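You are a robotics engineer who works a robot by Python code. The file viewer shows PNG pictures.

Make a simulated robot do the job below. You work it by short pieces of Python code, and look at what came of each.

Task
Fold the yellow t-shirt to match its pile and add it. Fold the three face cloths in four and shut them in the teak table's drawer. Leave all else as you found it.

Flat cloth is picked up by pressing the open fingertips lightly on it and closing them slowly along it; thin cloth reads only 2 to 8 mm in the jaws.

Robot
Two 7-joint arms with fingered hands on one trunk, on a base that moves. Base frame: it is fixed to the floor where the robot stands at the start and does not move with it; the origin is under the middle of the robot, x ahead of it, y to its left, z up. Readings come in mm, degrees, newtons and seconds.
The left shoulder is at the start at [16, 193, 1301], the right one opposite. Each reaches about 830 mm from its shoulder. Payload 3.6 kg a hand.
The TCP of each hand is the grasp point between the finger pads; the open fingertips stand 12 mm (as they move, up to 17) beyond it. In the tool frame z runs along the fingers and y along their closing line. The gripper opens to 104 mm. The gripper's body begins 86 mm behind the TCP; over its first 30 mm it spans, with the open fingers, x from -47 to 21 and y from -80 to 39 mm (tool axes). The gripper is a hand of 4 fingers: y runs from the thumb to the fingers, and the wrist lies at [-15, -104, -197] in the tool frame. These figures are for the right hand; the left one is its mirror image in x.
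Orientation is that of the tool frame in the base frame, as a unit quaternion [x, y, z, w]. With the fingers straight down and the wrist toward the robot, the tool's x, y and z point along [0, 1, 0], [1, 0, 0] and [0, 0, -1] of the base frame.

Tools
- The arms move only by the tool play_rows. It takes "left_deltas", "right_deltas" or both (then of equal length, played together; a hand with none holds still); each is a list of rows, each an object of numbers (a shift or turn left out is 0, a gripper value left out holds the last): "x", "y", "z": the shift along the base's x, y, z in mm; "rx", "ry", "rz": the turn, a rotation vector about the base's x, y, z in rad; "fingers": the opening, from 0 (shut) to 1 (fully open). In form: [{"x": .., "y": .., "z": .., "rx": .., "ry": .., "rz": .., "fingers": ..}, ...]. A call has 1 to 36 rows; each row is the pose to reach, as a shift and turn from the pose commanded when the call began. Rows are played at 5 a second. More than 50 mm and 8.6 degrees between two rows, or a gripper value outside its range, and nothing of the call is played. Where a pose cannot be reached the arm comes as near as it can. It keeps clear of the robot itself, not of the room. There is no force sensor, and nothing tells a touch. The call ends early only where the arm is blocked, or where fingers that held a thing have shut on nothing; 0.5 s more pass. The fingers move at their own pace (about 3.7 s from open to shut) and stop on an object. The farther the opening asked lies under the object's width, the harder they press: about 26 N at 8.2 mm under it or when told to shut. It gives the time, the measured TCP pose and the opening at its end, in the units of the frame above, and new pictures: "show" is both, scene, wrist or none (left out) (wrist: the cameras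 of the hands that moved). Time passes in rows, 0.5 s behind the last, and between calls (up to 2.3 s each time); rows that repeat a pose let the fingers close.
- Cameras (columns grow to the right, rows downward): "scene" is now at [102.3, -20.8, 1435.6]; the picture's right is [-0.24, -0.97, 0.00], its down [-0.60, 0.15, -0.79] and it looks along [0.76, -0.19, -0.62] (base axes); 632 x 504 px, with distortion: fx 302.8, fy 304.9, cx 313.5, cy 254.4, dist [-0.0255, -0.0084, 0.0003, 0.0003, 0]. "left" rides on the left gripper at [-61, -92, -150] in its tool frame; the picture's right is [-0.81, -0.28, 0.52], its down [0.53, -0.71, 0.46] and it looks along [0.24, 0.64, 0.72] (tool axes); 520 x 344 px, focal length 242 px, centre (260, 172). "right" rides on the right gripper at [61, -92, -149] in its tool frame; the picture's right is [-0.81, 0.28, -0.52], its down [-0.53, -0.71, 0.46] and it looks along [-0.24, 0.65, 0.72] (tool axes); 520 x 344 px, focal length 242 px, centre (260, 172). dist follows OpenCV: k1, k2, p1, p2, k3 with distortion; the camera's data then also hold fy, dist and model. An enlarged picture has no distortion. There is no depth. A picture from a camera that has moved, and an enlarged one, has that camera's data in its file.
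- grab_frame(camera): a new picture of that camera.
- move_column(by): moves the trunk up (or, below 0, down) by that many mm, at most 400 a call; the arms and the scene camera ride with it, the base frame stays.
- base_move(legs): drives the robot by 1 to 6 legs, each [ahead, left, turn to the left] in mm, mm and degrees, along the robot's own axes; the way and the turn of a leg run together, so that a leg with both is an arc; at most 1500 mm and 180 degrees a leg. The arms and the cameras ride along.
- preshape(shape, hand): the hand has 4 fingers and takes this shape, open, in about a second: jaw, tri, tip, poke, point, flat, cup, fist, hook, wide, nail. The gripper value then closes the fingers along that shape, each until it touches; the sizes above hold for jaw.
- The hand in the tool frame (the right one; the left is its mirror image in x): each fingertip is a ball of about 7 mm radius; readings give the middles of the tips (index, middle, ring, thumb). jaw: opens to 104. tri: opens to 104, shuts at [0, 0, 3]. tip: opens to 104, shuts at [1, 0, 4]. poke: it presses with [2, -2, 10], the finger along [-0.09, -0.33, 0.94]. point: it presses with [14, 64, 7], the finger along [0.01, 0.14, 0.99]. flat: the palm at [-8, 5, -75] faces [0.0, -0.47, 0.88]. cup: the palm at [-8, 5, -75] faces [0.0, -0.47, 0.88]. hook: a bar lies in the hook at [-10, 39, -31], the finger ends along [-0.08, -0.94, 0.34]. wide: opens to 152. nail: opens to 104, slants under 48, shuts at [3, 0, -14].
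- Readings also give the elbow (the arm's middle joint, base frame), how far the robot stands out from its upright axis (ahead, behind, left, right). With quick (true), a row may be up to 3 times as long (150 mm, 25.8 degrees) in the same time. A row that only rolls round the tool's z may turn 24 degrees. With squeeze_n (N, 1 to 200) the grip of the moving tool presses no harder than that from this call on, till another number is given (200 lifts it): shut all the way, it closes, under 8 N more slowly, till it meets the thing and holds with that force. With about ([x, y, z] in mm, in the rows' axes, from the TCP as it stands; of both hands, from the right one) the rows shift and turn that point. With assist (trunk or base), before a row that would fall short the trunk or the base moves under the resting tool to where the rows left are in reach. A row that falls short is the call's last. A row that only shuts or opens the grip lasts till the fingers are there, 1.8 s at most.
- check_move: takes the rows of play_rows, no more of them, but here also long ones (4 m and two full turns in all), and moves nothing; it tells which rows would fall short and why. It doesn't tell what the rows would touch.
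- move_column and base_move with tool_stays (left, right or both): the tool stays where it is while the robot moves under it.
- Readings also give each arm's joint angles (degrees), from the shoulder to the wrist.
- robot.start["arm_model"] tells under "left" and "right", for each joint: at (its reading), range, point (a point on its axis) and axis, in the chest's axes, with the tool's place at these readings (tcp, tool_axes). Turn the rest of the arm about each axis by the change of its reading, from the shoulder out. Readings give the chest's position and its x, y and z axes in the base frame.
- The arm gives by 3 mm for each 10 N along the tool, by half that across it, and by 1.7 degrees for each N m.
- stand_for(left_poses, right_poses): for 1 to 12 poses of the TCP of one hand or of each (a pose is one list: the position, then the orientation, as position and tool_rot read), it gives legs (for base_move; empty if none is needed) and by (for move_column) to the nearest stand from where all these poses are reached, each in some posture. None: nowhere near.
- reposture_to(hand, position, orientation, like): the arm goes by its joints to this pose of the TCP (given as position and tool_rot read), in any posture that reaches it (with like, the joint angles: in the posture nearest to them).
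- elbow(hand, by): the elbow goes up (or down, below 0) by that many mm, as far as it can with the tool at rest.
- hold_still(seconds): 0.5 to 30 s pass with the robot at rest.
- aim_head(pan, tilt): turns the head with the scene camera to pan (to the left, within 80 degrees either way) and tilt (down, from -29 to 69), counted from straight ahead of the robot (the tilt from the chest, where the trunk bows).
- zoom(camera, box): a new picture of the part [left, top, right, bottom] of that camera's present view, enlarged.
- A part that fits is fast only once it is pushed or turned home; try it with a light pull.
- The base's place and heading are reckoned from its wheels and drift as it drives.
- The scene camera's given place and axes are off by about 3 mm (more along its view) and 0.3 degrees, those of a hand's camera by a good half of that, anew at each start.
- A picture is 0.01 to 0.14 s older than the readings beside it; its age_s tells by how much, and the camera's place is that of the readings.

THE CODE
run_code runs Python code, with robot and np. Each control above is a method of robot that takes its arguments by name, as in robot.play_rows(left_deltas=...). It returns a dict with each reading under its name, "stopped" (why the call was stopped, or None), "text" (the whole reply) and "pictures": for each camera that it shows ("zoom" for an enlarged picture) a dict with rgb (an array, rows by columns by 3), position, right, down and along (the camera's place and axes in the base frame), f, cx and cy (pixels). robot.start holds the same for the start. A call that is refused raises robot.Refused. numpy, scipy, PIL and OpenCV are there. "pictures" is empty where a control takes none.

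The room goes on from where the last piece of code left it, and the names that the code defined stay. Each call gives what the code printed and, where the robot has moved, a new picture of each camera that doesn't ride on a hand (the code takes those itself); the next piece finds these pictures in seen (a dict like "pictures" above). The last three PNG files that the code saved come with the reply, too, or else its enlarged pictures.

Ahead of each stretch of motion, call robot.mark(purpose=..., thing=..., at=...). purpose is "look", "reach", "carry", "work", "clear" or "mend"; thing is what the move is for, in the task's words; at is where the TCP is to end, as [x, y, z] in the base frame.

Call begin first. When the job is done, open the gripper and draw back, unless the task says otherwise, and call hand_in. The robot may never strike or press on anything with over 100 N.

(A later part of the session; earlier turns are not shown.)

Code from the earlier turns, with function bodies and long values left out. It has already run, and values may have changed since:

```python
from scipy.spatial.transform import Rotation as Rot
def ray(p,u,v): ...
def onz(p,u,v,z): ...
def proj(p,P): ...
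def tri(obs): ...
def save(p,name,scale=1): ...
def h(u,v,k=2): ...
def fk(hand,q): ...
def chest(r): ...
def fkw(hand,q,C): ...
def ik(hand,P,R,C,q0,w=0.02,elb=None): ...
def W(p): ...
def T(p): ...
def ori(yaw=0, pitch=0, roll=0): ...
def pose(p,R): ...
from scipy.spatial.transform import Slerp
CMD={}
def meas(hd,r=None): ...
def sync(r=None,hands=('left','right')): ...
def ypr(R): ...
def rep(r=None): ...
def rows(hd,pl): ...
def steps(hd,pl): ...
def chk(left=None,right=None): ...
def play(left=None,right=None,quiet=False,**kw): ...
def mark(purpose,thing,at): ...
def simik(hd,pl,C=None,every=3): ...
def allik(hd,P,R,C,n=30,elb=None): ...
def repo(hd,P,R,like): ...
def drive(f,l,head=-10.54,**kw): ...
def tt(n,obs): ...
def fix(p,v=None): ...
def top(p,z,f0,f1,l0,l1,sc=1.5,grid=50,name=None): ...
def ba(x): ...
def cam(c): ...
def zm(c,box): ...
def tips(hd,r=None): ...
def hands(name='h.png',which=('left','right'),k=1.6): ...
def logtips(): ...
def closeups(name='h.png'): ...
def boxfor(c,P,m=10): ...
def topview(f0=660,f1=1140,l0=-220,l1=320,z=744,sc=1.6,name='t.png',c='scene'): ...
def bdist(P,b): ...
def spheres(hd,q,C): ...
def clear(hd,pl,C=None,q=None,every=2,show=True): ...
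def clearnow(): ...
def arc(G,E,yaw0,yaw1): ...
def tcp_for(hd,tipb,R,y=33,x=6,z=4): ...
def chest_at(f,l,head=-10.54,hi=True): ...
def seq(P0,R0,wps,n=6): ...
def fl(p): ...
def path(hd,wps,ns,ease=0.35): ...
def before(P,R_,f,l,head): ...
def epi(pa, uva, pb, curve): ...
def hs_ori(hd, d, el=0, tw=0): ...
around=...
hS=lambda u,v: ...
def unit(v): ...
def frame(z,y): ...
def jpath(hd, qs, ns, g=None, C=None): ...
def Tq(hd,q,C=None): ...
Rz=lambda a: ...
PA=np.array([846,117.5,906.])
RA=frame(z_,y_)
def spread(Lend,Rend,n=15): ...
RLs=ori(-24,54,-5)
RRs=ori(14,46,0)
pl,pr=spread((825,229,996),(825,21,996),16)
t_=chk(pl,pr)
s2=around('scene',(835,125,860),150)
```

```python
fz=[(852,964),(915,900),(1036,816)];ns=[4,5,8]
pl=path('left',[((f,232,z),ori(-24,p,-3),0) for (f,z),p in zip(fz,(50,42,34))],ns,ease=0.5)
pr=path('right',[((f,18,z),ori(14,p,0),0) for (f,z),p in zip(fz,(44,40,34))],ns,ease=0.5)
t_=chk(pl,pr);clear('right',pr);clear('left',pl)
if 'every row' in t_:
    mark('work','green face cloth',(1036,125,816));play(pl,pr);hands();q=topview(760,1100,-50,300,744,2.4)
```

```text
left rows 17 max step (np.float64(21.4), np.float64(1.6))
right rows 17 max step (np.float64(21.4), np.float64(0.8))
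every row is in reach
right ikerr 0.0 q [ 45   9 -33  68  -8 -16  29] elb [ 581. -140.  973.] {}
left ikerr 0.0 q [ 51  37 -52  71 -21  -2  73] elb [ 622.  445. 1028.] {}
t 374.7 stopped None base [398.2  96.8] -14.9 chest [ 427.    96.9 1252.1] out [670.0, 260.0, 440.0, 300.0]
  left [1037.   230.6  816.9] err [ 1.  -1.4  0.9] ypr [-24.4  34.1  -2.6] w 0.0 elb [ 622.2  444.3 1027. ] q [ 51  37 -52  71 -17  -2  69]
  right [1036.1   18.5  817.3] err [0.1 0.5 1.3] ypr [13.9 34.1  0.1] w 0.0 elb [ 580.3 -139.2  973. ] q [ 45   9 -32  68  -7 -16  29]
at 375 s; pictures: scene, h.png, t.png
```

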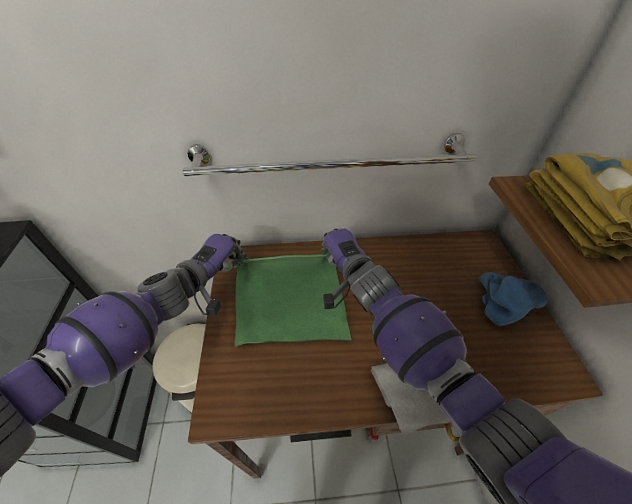

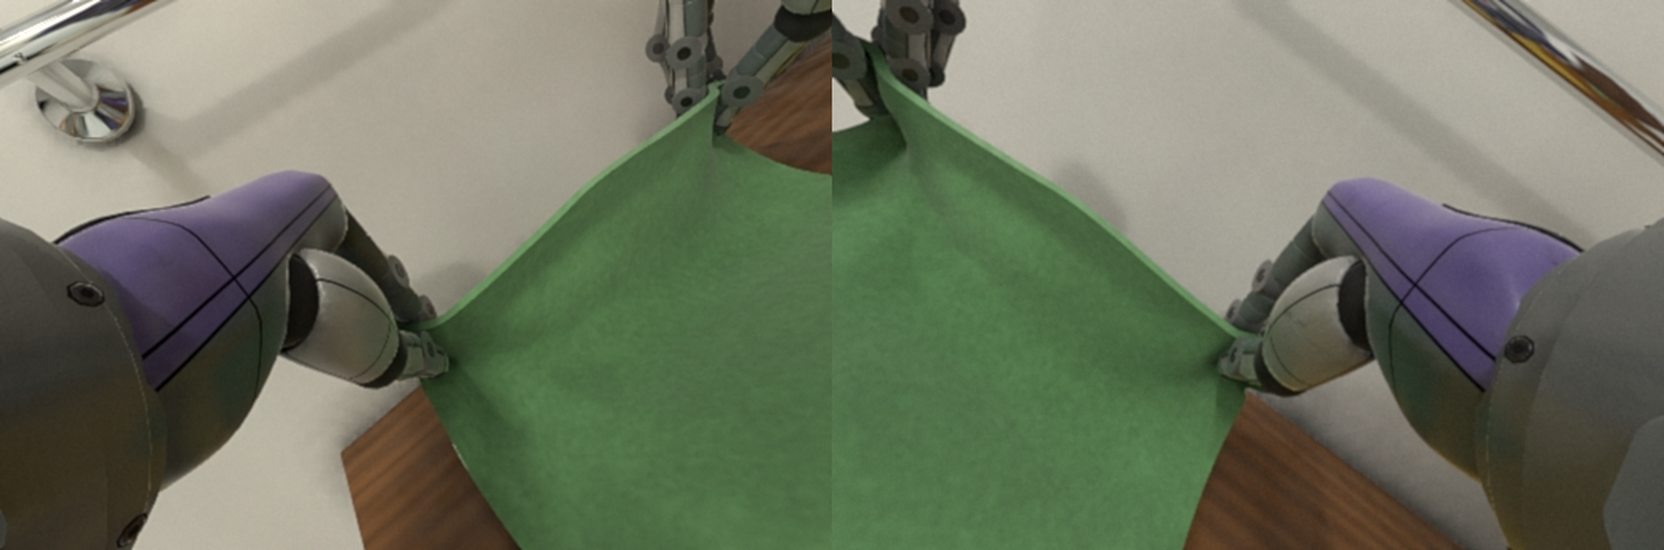

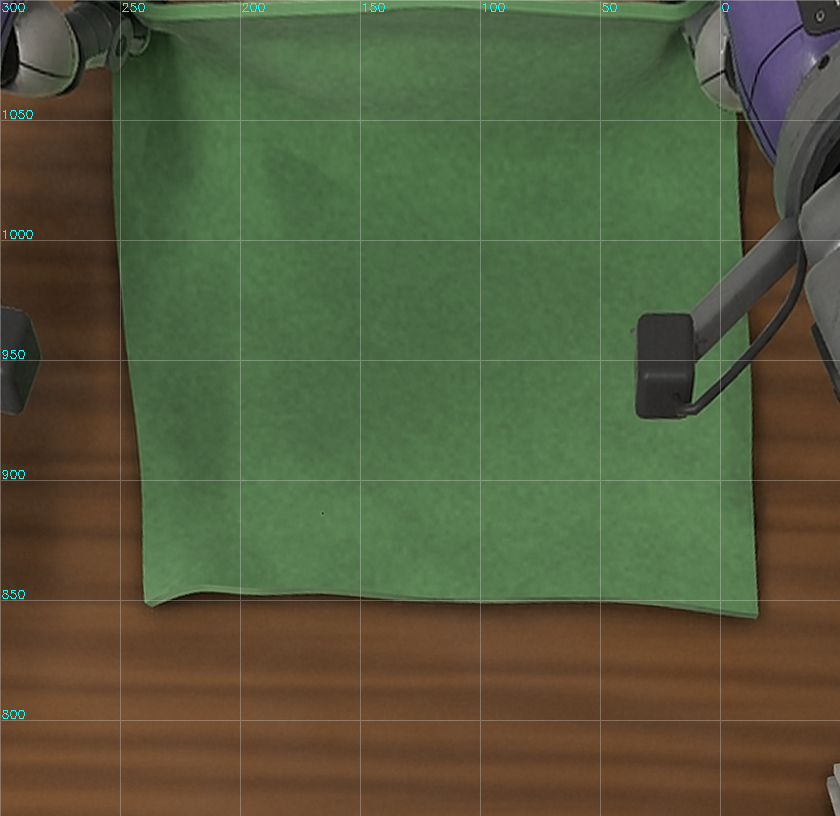

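```python
RLf=ori(-24,44,0);RRf=ori(14,44,0)
pl=path('left',[((985,229,836),None,0),((918,225,816),RLf,0),((869,222,767),None,0)],[4,4,5],ease=0.7)
pr=path('right',[((983,15,836),None,0),((912,11,816),RRf,0),((862,8,767),None,0)],[4,4,5],ease=0.7)
t_=chk(pl,pr);clear('right',pr);clear('left',pl)
if 'every row' in t_:
    mark('work','green face cloth',(865,115,767));play(pl,pr);hands();q=topview(760,1040,-60,290,748,2.6)
```

```text
left rows 13 max step (np.float64(18.9), np.float64(2.6))
right rows 13 max step (np.float64(20.0), np.float64(2.5))
every row is in reach
right ikerr 0.0 q [  8   5 -16  89 -22   6  23] elb [ 393. -113.  935.] {'table': (33, 'wrist', 12)}
left ikerr 0.0 q [  6  17  -9  90 -38  13  50] elb [420. 378. 948.] {'table': (33, 'wrist', 12)}
t 377.7 stopped None base [398.2  96.8] -14.9 chest [ 427.1   96.9 1251.9] out [490.0, 260.0, 340.0, 270.0]
  left [869.6 220.5 767.7] err [ 0.6 -1.5  0.7] ypr [-24.4  43.9   0.4] w 0.0 elb [418.4 369.8 946. ] q [  6  15  -8  90 -47  14  57]
  right [860.9   8.7 767.7] err [-1.1  0.7  0.7] ypr [13.8 44.1  0.1] w 0.0 elb [ 392.  -111.2  935. ] q [  8   5 -16  89 -24   5  24]
at 378 s; pictures: scene, h.png, t.png
```

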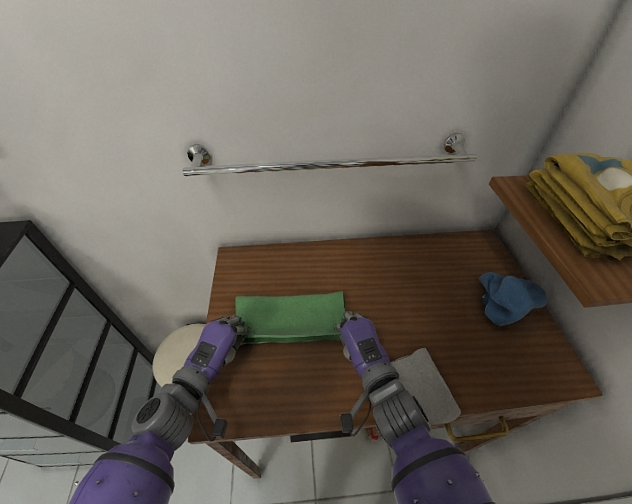

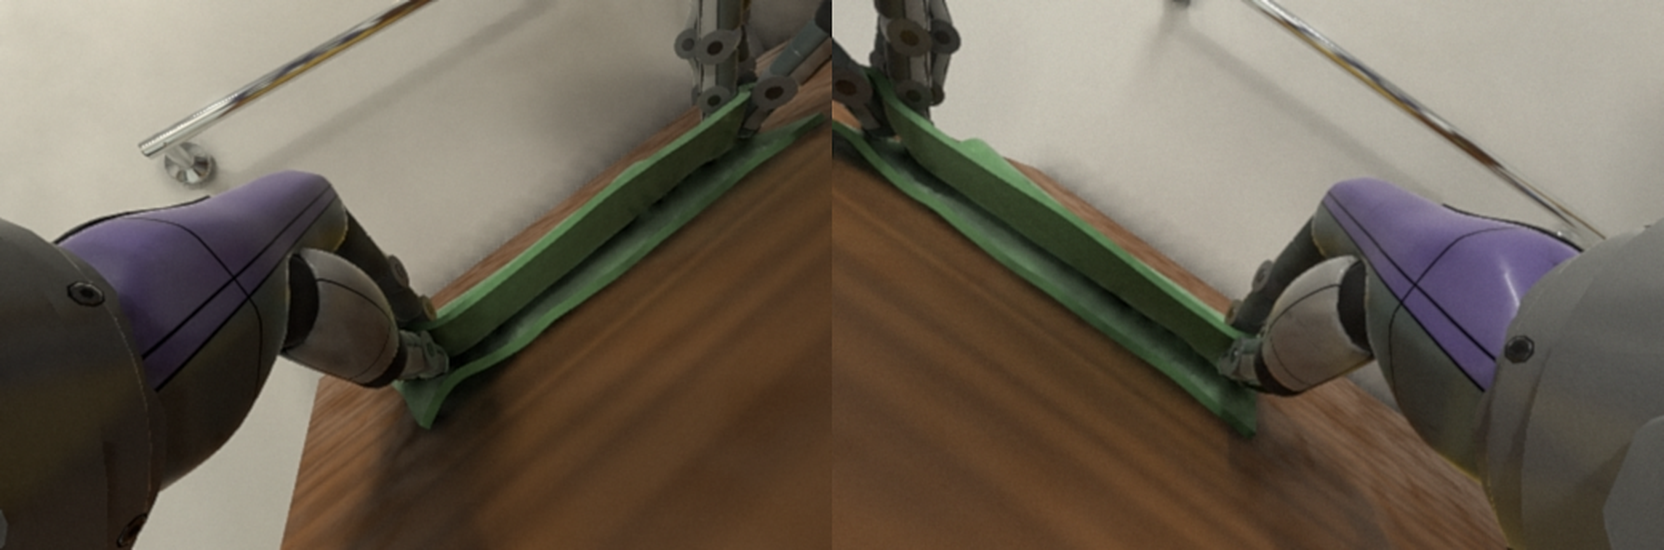

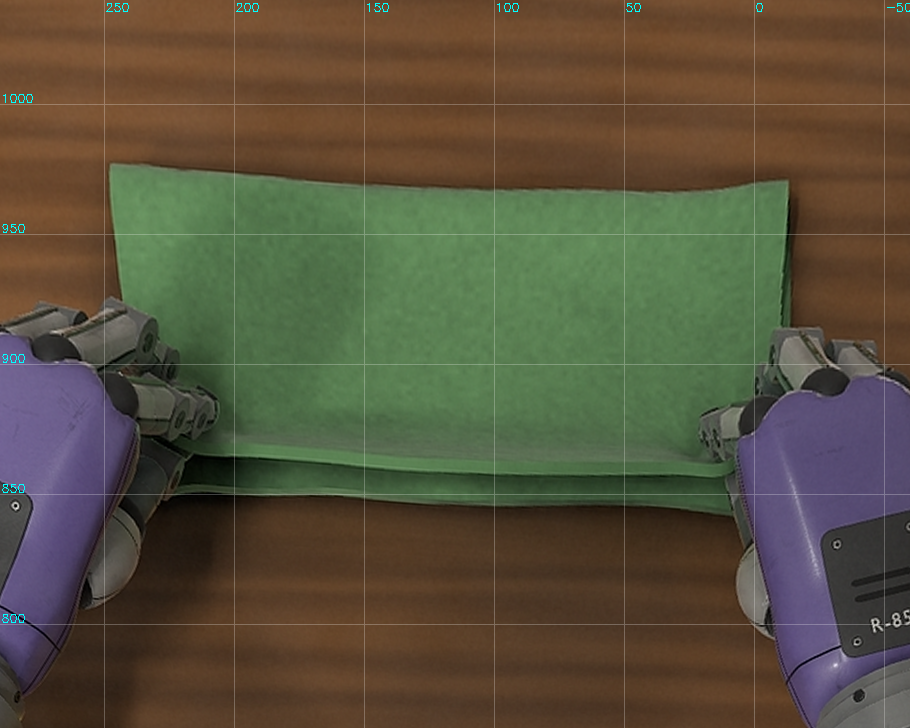

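```python
pl=path('left',[((873,223,767),None,0.16),((832,243,772),None,0.22),((800,275,880),ori(-35,48,-15),0.22)],[4,3,6],ease=0.6)
pr=path('right',[((866,7,767),None,0.16),((825,-5,773),None,0.22),((822,-5,838),ori(12,20,0),0.45)],[4,3,6],ease=0.6)
if 'every row' in chk(pl,pr):
    mark('clear','green face cloth',pr[-1][0]);play(pl,pr);q=topview(760,1040,-60,290,748,2.6);hands()
```

```text
left rows 13 max step (np.float64(25.3), np.float64(4.1))
right rows 13 max step (np.float64(20.4), np.float64(4.0))
every row is in reach
t 382.4 stopped None base [398.2  96.8] -14.9 chest [ 426.9   97.  1252.6] out [490.0, 260.0, 470.0, 370.0]
  left [800.8 273.7 880.8] err [ 0.8 -1.3  0.8] ypr [-35.2  48.3 -14.9] w 22.0 elb [ 401.   501.8 1025. ] q [ -6  42  -1 105 -35  33  77]
  right [822.7  -4.4 838.7] err [0.7 0.6 0.7] ypr [12.1 20.2  0.2] w 44.8 elb [ 418.4 -203.9  952. ] q [ 14  23 -30 120  -6 -50  27]
at 382 s; pictures: scene, t.png, h.png
```

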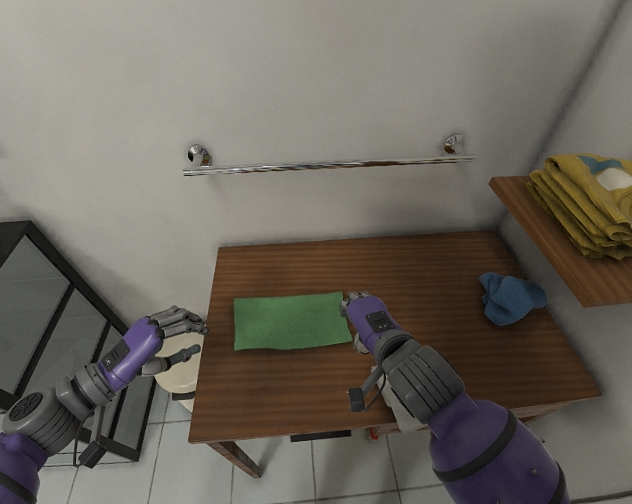

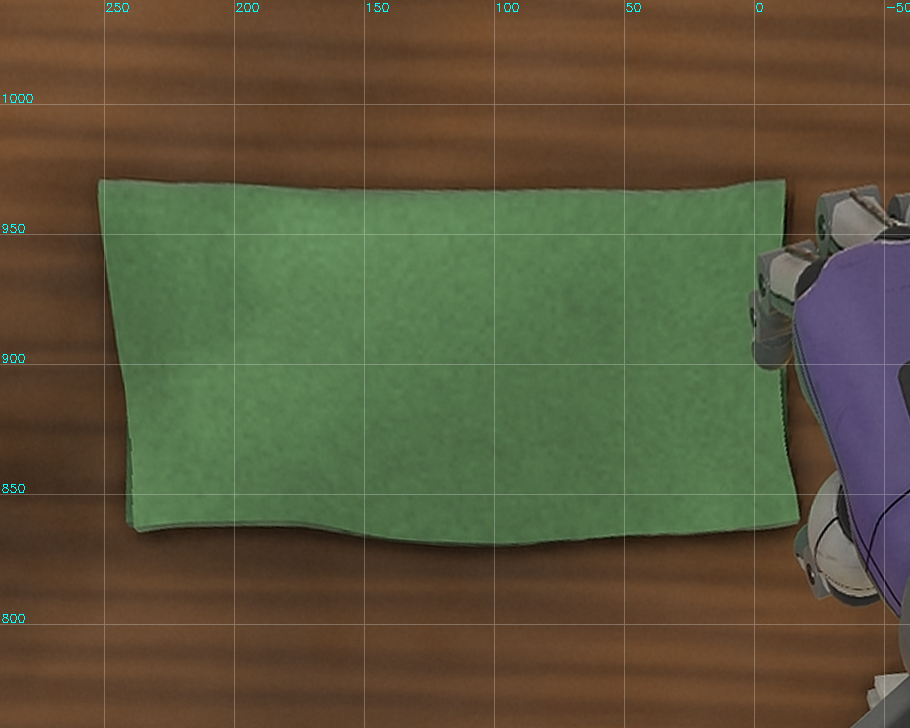

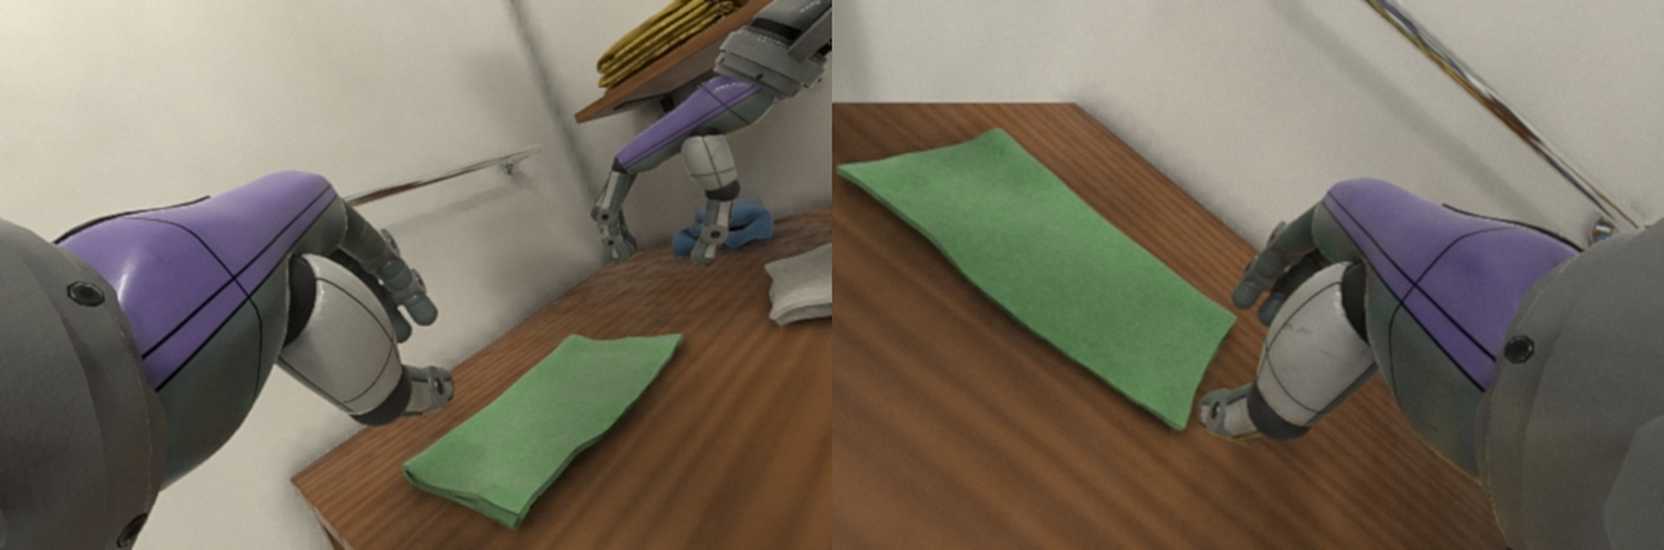

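```python
RP=ori(90,1.5,0);PM=np.array([901,115.5,754.3])
pr=path('right',[((865,60,818),ori(52,5,0),0.52),(PM+[0,0,14],RP,0.52)],[6,7],ease=0.6)
pr+=[(PM+[0,0,5],RP,0.52),(PM,RP,0.52)]
pc=[(PM,RP,float(g)) for g in np.linspace(0.52,0,11)[1:]]
t_=chk(None,pr);clear('right',pr)
if 'every row' in t_:
    mark('reach','green face cloth',PM);play(None,pr);print(tips('right').round(1))
    mark('work','green face cloth',PM);play(None,pc);print(tips('right').round(1))
    save(around('left',PM,110),'h.png',2);save(around('scene',PM,150),'s.png',1.5)
```

```text
right rows 15 max step (np.float64(16.1), np.float64(7.1))
every row is in reach
right ikerr 0.0 q [ 65   3 -51  44  74 -63 -76] elb [ 663. -106. 1035.] {'table': (38, 'knuckle', 14)}
t 385.8 stopped None base [398.2  96.8] -14.9 chest [ 426.3   96.9 1252.8] out [570.0, 260.0, 470.0, 270.0]
  left [800.5 273.5 880.8] err [ 0.5 -1.5  0.8] ypr [-35.1  48.2 -14.8] w 22.0 elb [ 401.   501.8 1025. ] q [ -6  42  -1 105 -35  33  77]
  right [901.9 116.5 757.2] err [0.9 1.  2.9] ypr [89.9  1.7  0. ] w 53.6 elb [ 668.9 -112.5 1042. ] q [ 67   4 -58  45  80 -61 -75]
[[895.6 149.8 754.2]
 [913.6 149.8 754.7]
 [930.6 150.7 758.4]
 [901.1  80.5 752.9]]
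t 389.4 stopped None base [398.2  96.8] -14.9 chest [ 426.8   97.  1252.7] out [570.0, 260.0, 470.0, 270.0]
  left [800.8 273.7 880.8] err [ 0.8 -1.3  0.8] ypr [-35.1  48.2 -14.8] w 22.0 elb [ 401.   501.8 1025. ] q [ -6  42  -1 105 -35  33  77]
  right [902.1 116.6 756.5] err [1.1 1.1 2.2] ypr [89.9  1.8  0.1] w 13.3 elb [ 668.9 -112.5 1042. ] q [ 67   4 -58  44  80 -60 -75]
[[895.  131.2 753.2]
 [913.5 131.1 754. ]
 [930.4 127.5 756.8]
 [900.3 112.7 755.8]]
at 389 s; pictures: scene, h.png, s.png
```

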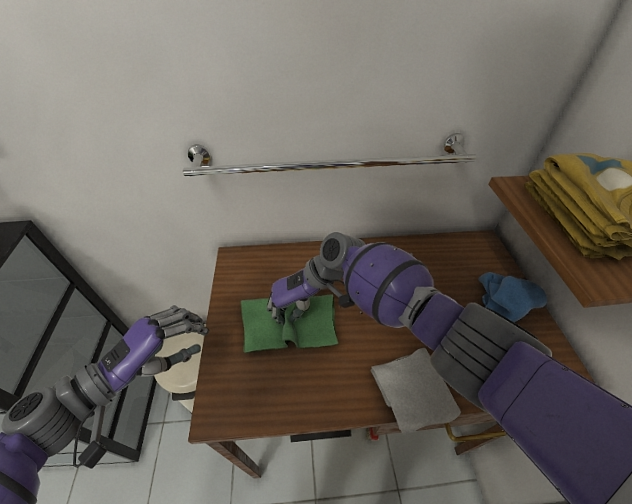

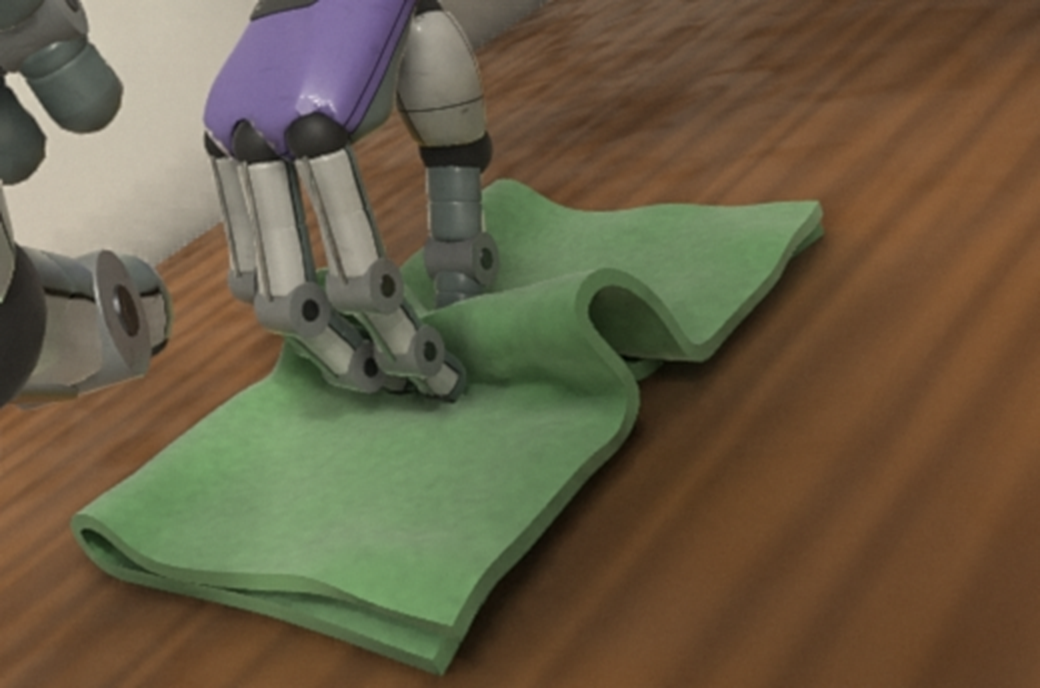

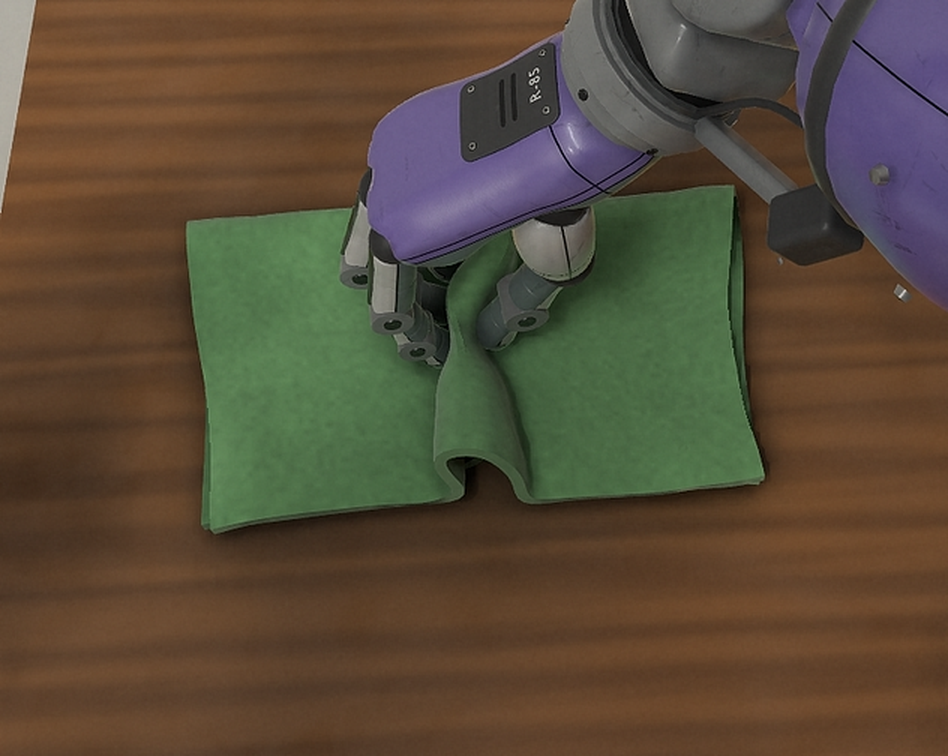

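```python
pr=path('right',[((901,118,868),ori(89,1,0),0)],[8],ease=0.7)
mark('work','green face cloth',pr[-1][0]);play(None,pr[:3]);print(tips('right').round(1))
save(around('left',PM+[0,0,20],110),'h.png',2)
```

```text
t 390.5 stopped None base [398.2  96.8] -14.9 chest [ 426.8   97.  1252.6] out [570.0, 260.0, 470.0, 290.0]
  left [800.8 273.7 880.8] err [ 0.8 -1.3  0.8] ypr [-35.2  48.3 -14.9] w 22.0 elb [ 401.   501.8 1025. ] q [ -6  42  -1 105 -35  33  77]
  right [900.8 116.4 793. ] err [-0.2  0.1  0.7] ypr [89.9  1.6  0. ] w 11.0 elb [ 668.8 -133.9 1045.1] q [ 67   8 -58  55  78 -64 -67]
[[893.7 131.1 789.6]
 [911.  131.  789.2]
 [927.1 125.4 793.3]
 [899.  112.6 792.3]]
at 391 s; pictures: scene, h.png
```

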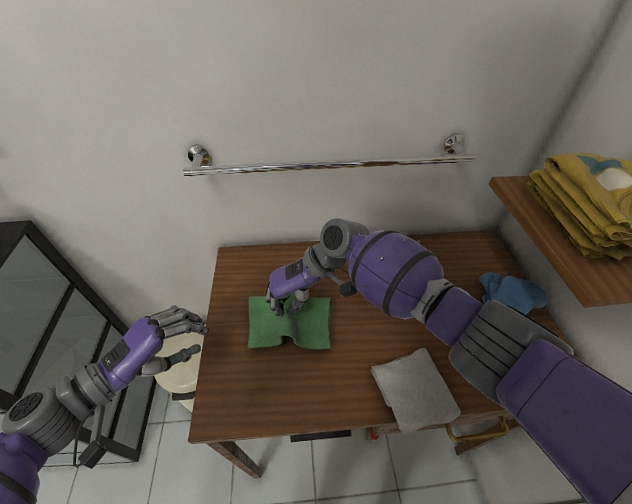

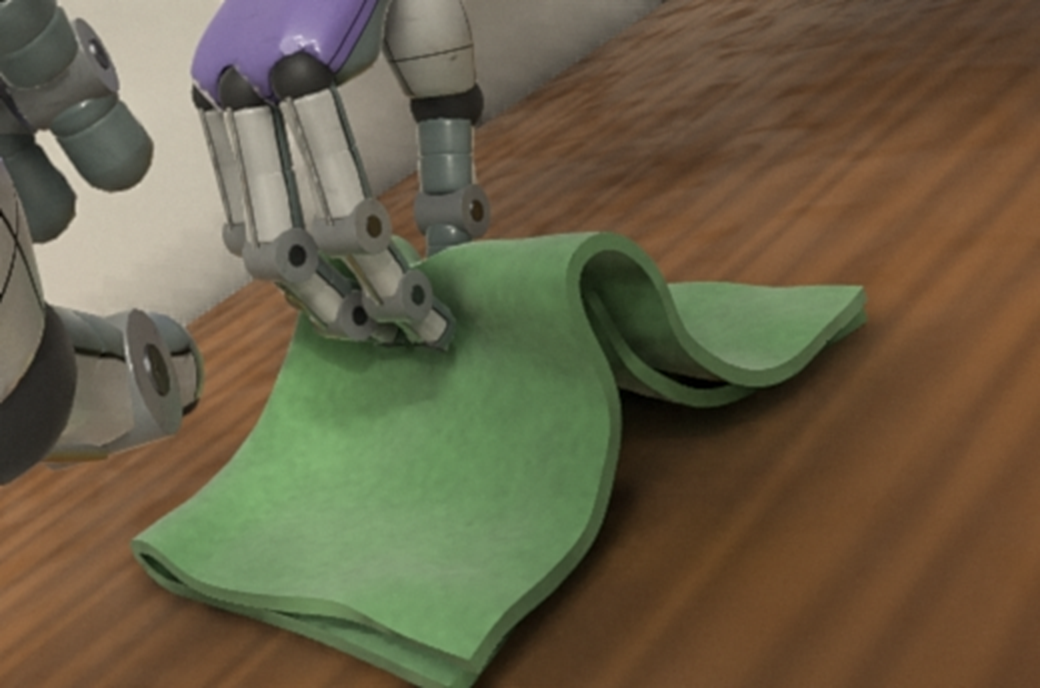

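```python
pr=path('right',[((900,116,868),ori(86,2,0),0),((878,85,874),ori(50,12,0),0),((872,-30,874),ori(14,30,0),0),((866,-170,868),ori(-2,44,0),0),((852,-262,856),ori(-6,47,0),0),((815,-276,828),ori(-6,47,0),0),((748,-280,792),ori(-6,48,0),0),((678,-280,766),ori(-6,48,0),0)],[4,5,5,5,4,3,5,6],ease=0.7)
t_=chk(None,pr);clear('right',pr,every=1)
if 'every row' in t_ and steps('right',pr)[1]<8.6:
    mark('work','green face cloth',pr[-1][0]);play(None,pr);save(zm('right',[150,150,330,295]),'h.png',1.8);q=topview(620,900,-400,-30,752,2.8)
```

```text
right rows 37 max step (np.float64(29.4), np.float64(8.0))
every row is in reach
right ikerr 0.0 q [-20  18  14  91   1  32  22] elb [ 254. -185. 1003.] {'shelf': (43, 'elbow', 5), 'table': (58, 'knuckle', 36)}
t 399.6 stopped None base [398.2  96.8] -14.9 chest [ 427.1   97.  1252. ] out [430.0, 260.0, 470.0, 430.0]
  left [800.8 273.9 880.8] err [ 0.8 -1.1  0.8] ypr [-35.2  48.3 -14.9] w 22.0 elb [ 400.8  502.8 1025. ] q [ -6  42  -1 105 -35  33  78]
  right [ 678.  -279.1  767.8] err [-0.   0.9  1.8] ypr [-6.2 47.9  0.2] w 9.9 elb [ 255.1 -163.1  995. ] q [-19  13  18  92 -12  32  31]
at 400 s; pictures: scene, h.png, t.png
```

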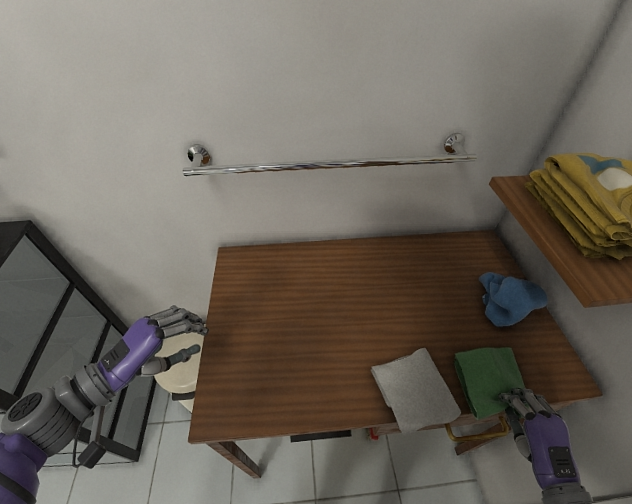

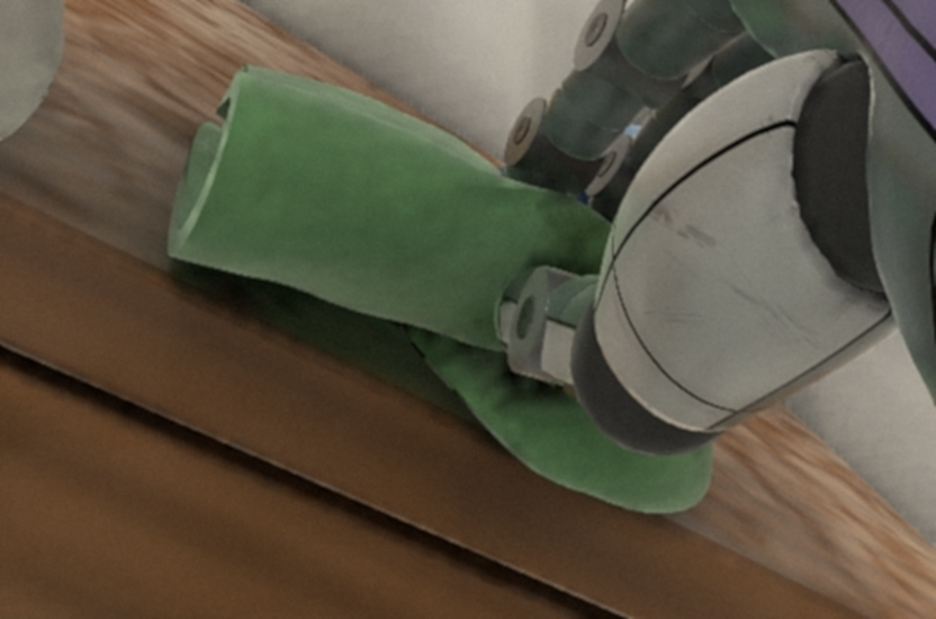

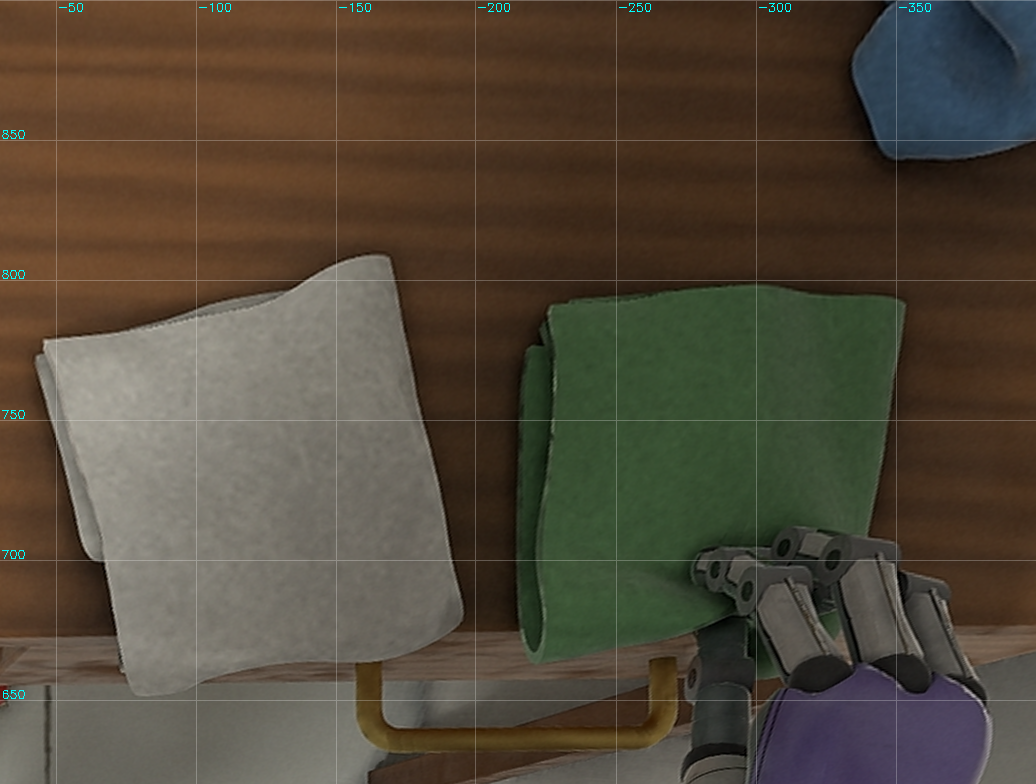

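```python
pr=path('right',[((670,-279,764),None,0.12),((664,-279,762),None,0.26),((628,-276,766),None,0.3),((655,-275,822),ori(-18,42,0),0.44),((745,-315,850),ori(-28,36,0),0.46)],[2,3,3,4,5],ease=0.7)
t_=chk(None,pr);clear('right',pr,every=1)
if 'every row' in t_:
    mark('clear','green face cloth',pr[7][0]);play(None,pr);r2=cam('right');save(r2,'h.png',2.4);s2=around('scene',(910,-400,770),100);save(s2,'s.png',1.8)
```

```text
right rows 17 max step (np.float64(26.3), np.float64(3.4))
every row is in reach
right ikerr 0.0 q [-12   8  21 120 -11 -21  29] elb [ 289. -137.  969.] {'shelf': (56, 'hand', 16), 'table': (57, 'knuckle', 4)}
t 403.5 stopped None base [398.2  96.8] -14.9 chest [ 427.1   97.  1252. ] out [430.0, 260.0, 470.0, 440.0]
  left [800.8 273.9 880.8] err [ 0.8 -1.1  0.8] ypr [-35.1  48.2 -14.8] w 22.0 elb [ 400.8  502.8 1025. ] q [ -6  42  -1 105 -35  33  78]
  right [ 745.  -314.2  851.4] err [0.  0.8 1.4] ypr [-28.   35.8   0.1] w 46.0 elb [ 288.8 -136.5  969. ] q [-12   7  21 120 -10 -21  28]
at 403 s; pictures: scene, h.png, s.png
```

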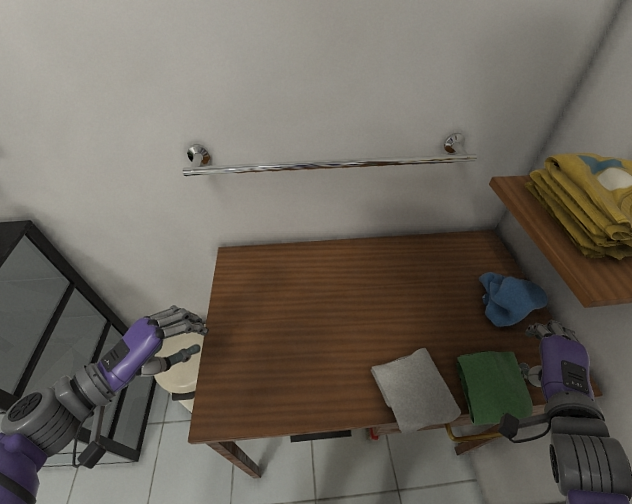

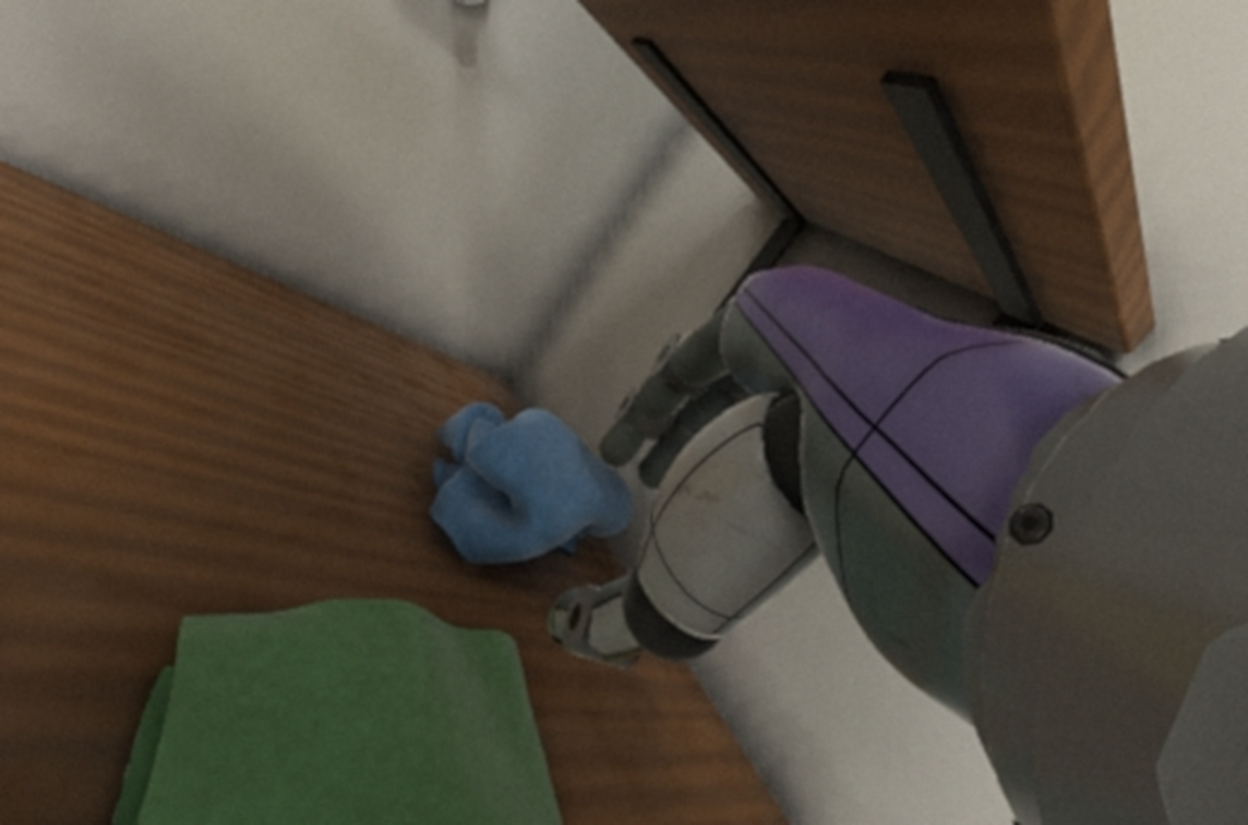

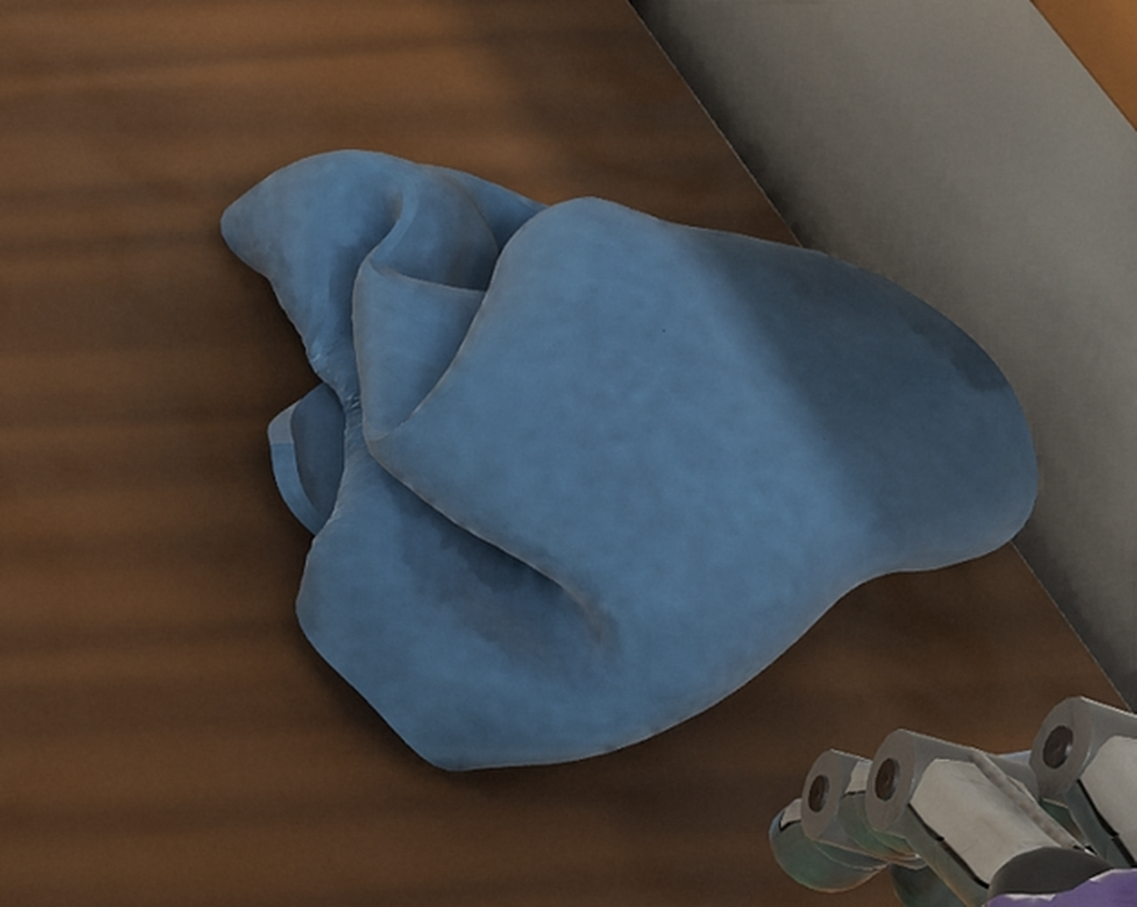

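```python
r2=zm('right',[170,155,275,245]);save(r2,'h.png',2.2)
l2=around('left',(910,-400,770),95);save(l2,'s.png',2)
top(s2,770,800,1020,-520,-300,4,name='t.png');
```

```text
at 403 s; pictures: h.png, s.png, t.png
```

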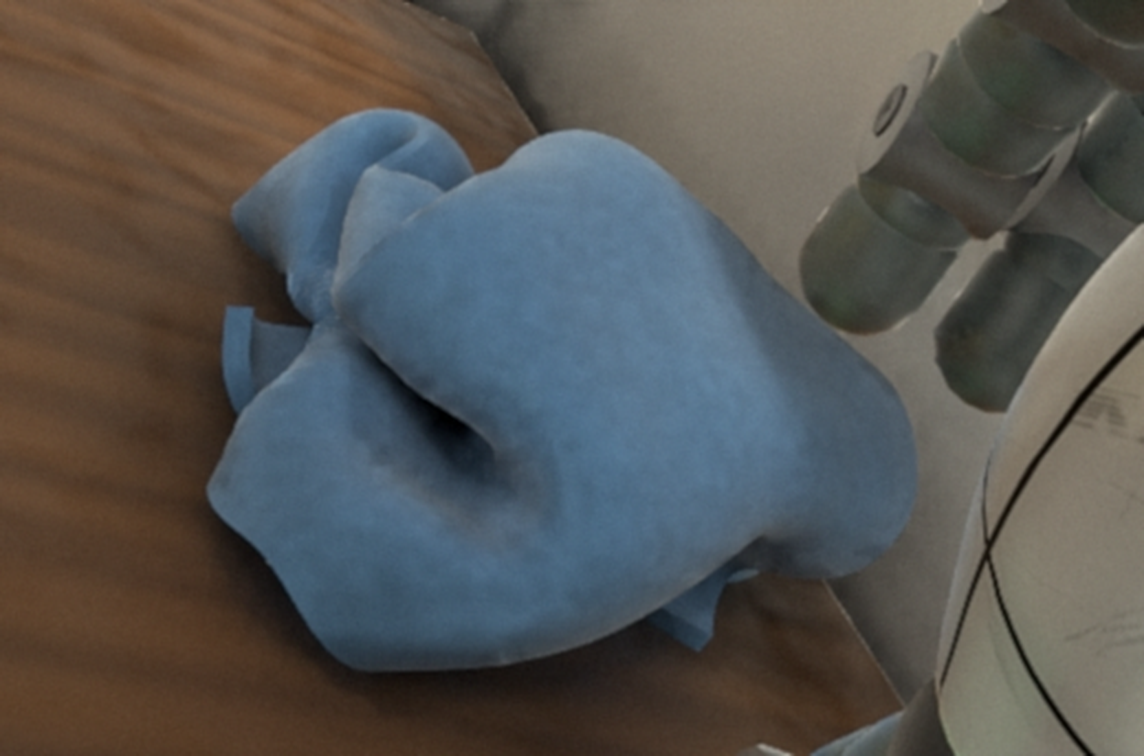

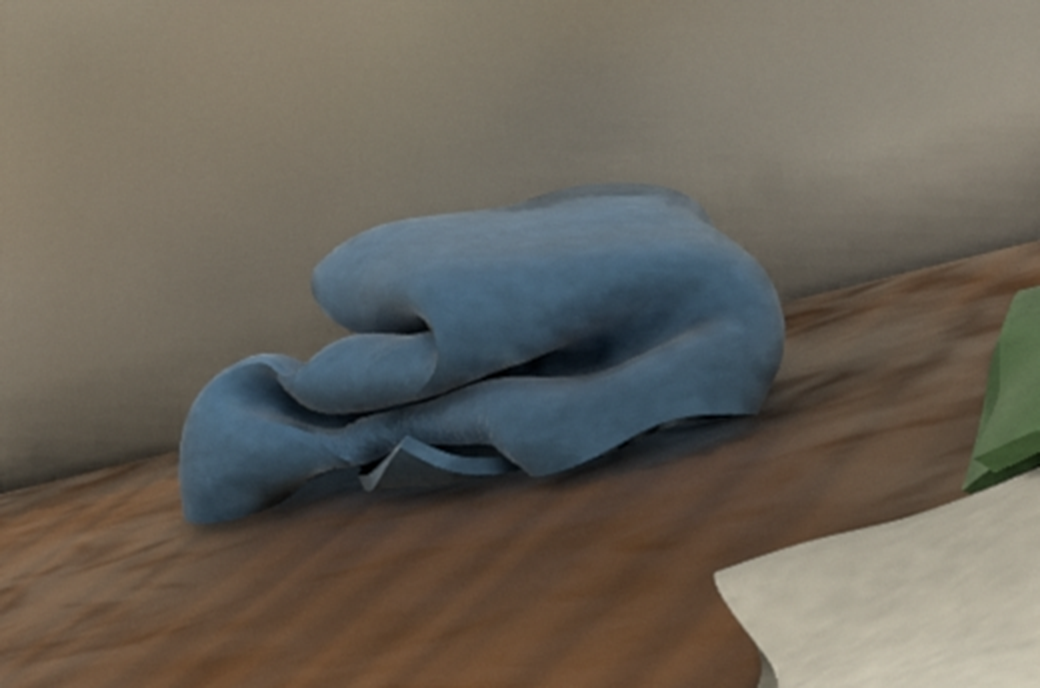

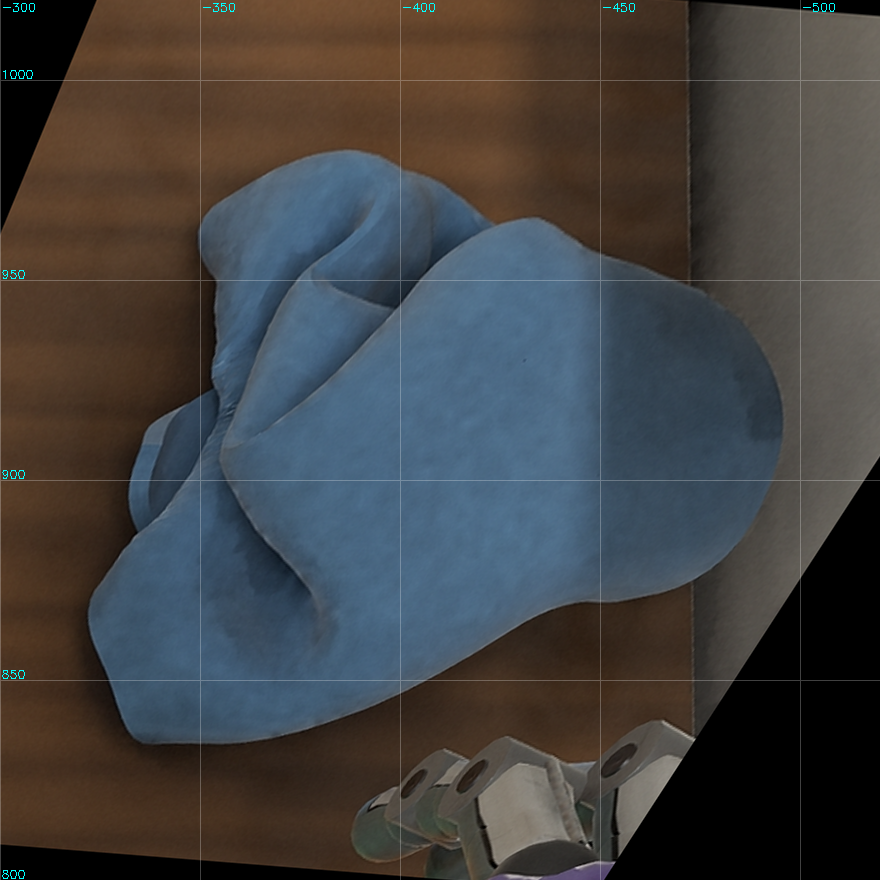

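```python
tt('notch',[(s2,*h(372,442,1.8)),(r2,*h(335,300,2.2)),(l2,*h(435,325))])
tt('nearleft',[(s2,*h(448,768,1.8)),(r2,*h(355,668,2.2)),(l2,*h(758,413))])
tt('dimple',[(s2,*h(610,630,1.8)),(r2,*h(497,455,2.2))])
tt('corner',[(s2,*h(280,443,1.8)),(r2,*h(240,307,2.2)),(l2,*h(405,440))])
tt('peak',[(s2,*h(590,200,1.8)),(l2,*h(315,275))])
RG=ori(-12,24,0);PG=np.array([868,-392,772.])
pr=path('right',[((835,-378,815),ori(-16,28,0),0.5),(PG,RG,0.5)],[5,4],ease=0.6)
t_=chk(None,pr);clear('right',pr,every=1)
```

```text
notch [ 896.5 -346.3  784.4] [2.2 7.  5.7]
nearleft [ 845.6 -354.6  745.8] [1.6 1.2 0.5]
dimple [ 855.1 -367.2  782.6] [4.5 4.5]
corner [ 913.7 -344.4  761.3] [0.7 0.7 0.5]
peak [ 941.7 -404.6  803. ] [0.4 0.4]
right rows 9 max step (np.float64(28.5), np.float64(2.9))
every row is in reach
right ikerr 0.0 q [ 17  46 -11  77  21 -11  29] elb [ 432. -319. 1024.] {'shelf': (33, 'wrist', 5), 'table': (64, 'knuckle', 8)}
at 403 s; pictures: scene
```

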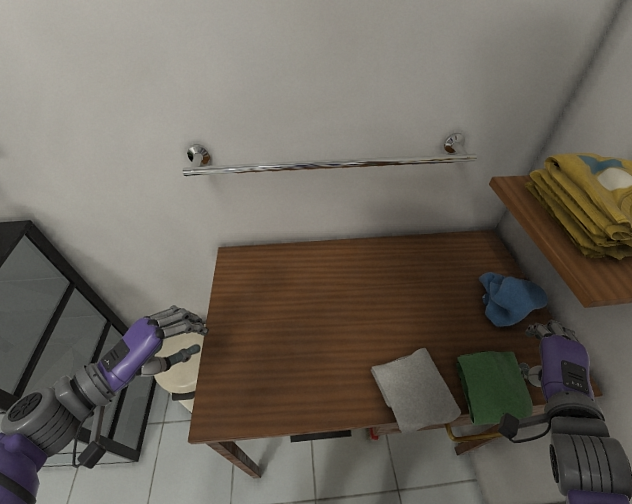

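```python
RG=ori(-10,28,0);PG=np.array([864,-388,773.])
pr=path('right',[((828,-376,806),ori(-15,34,0),0.5),(PG,RG,0.5)],[5,4],ease=0.6)
t_=chk(None,pr);clear('right',pr,every=1)
if 'every row' in t_:
    mark('reach','blue face cloth',PG);play(None,pr);save(cam('right'),'h.png',2.2);save(around('left',PG,110),'s.png',1.8)
```

```text
right rows 9 max step (np.float64(27.6), np.float64(2.6))
every row is in reach
right ikerr 0.0 q [ 15  46 -10  77  12  -4  36] elb [ 423. -316. 1022.] {'shelf': (58, 'wrist', 8), 'table': (66, 'knuckle', 8)}
t 405.7 stopped None base [398.2  96.8] -14.9 chest [ 427.2   96.8 1252. ] out [550.0, 260.0, 470.0, 530.0]
  left [800.8 273.7 880.7] err [ 0.8 -1.3  0.7] ypr [-35.1  48.2 -14.8] w 22.0 elb [ 400.8  502.8 1025. ] q [ -6  42  -1 105 -35  33  78]
  right [ 864.6 -387.   774.4] err [0.6 1.  1.4] ypr [-10.   28.2   0.2] w 50.5 elb [ 423.1 -317.  1022. ] q [ 15  46 -10  77  14  -4  35]
at 406 s; pictures: scene, h.png, s.png
```

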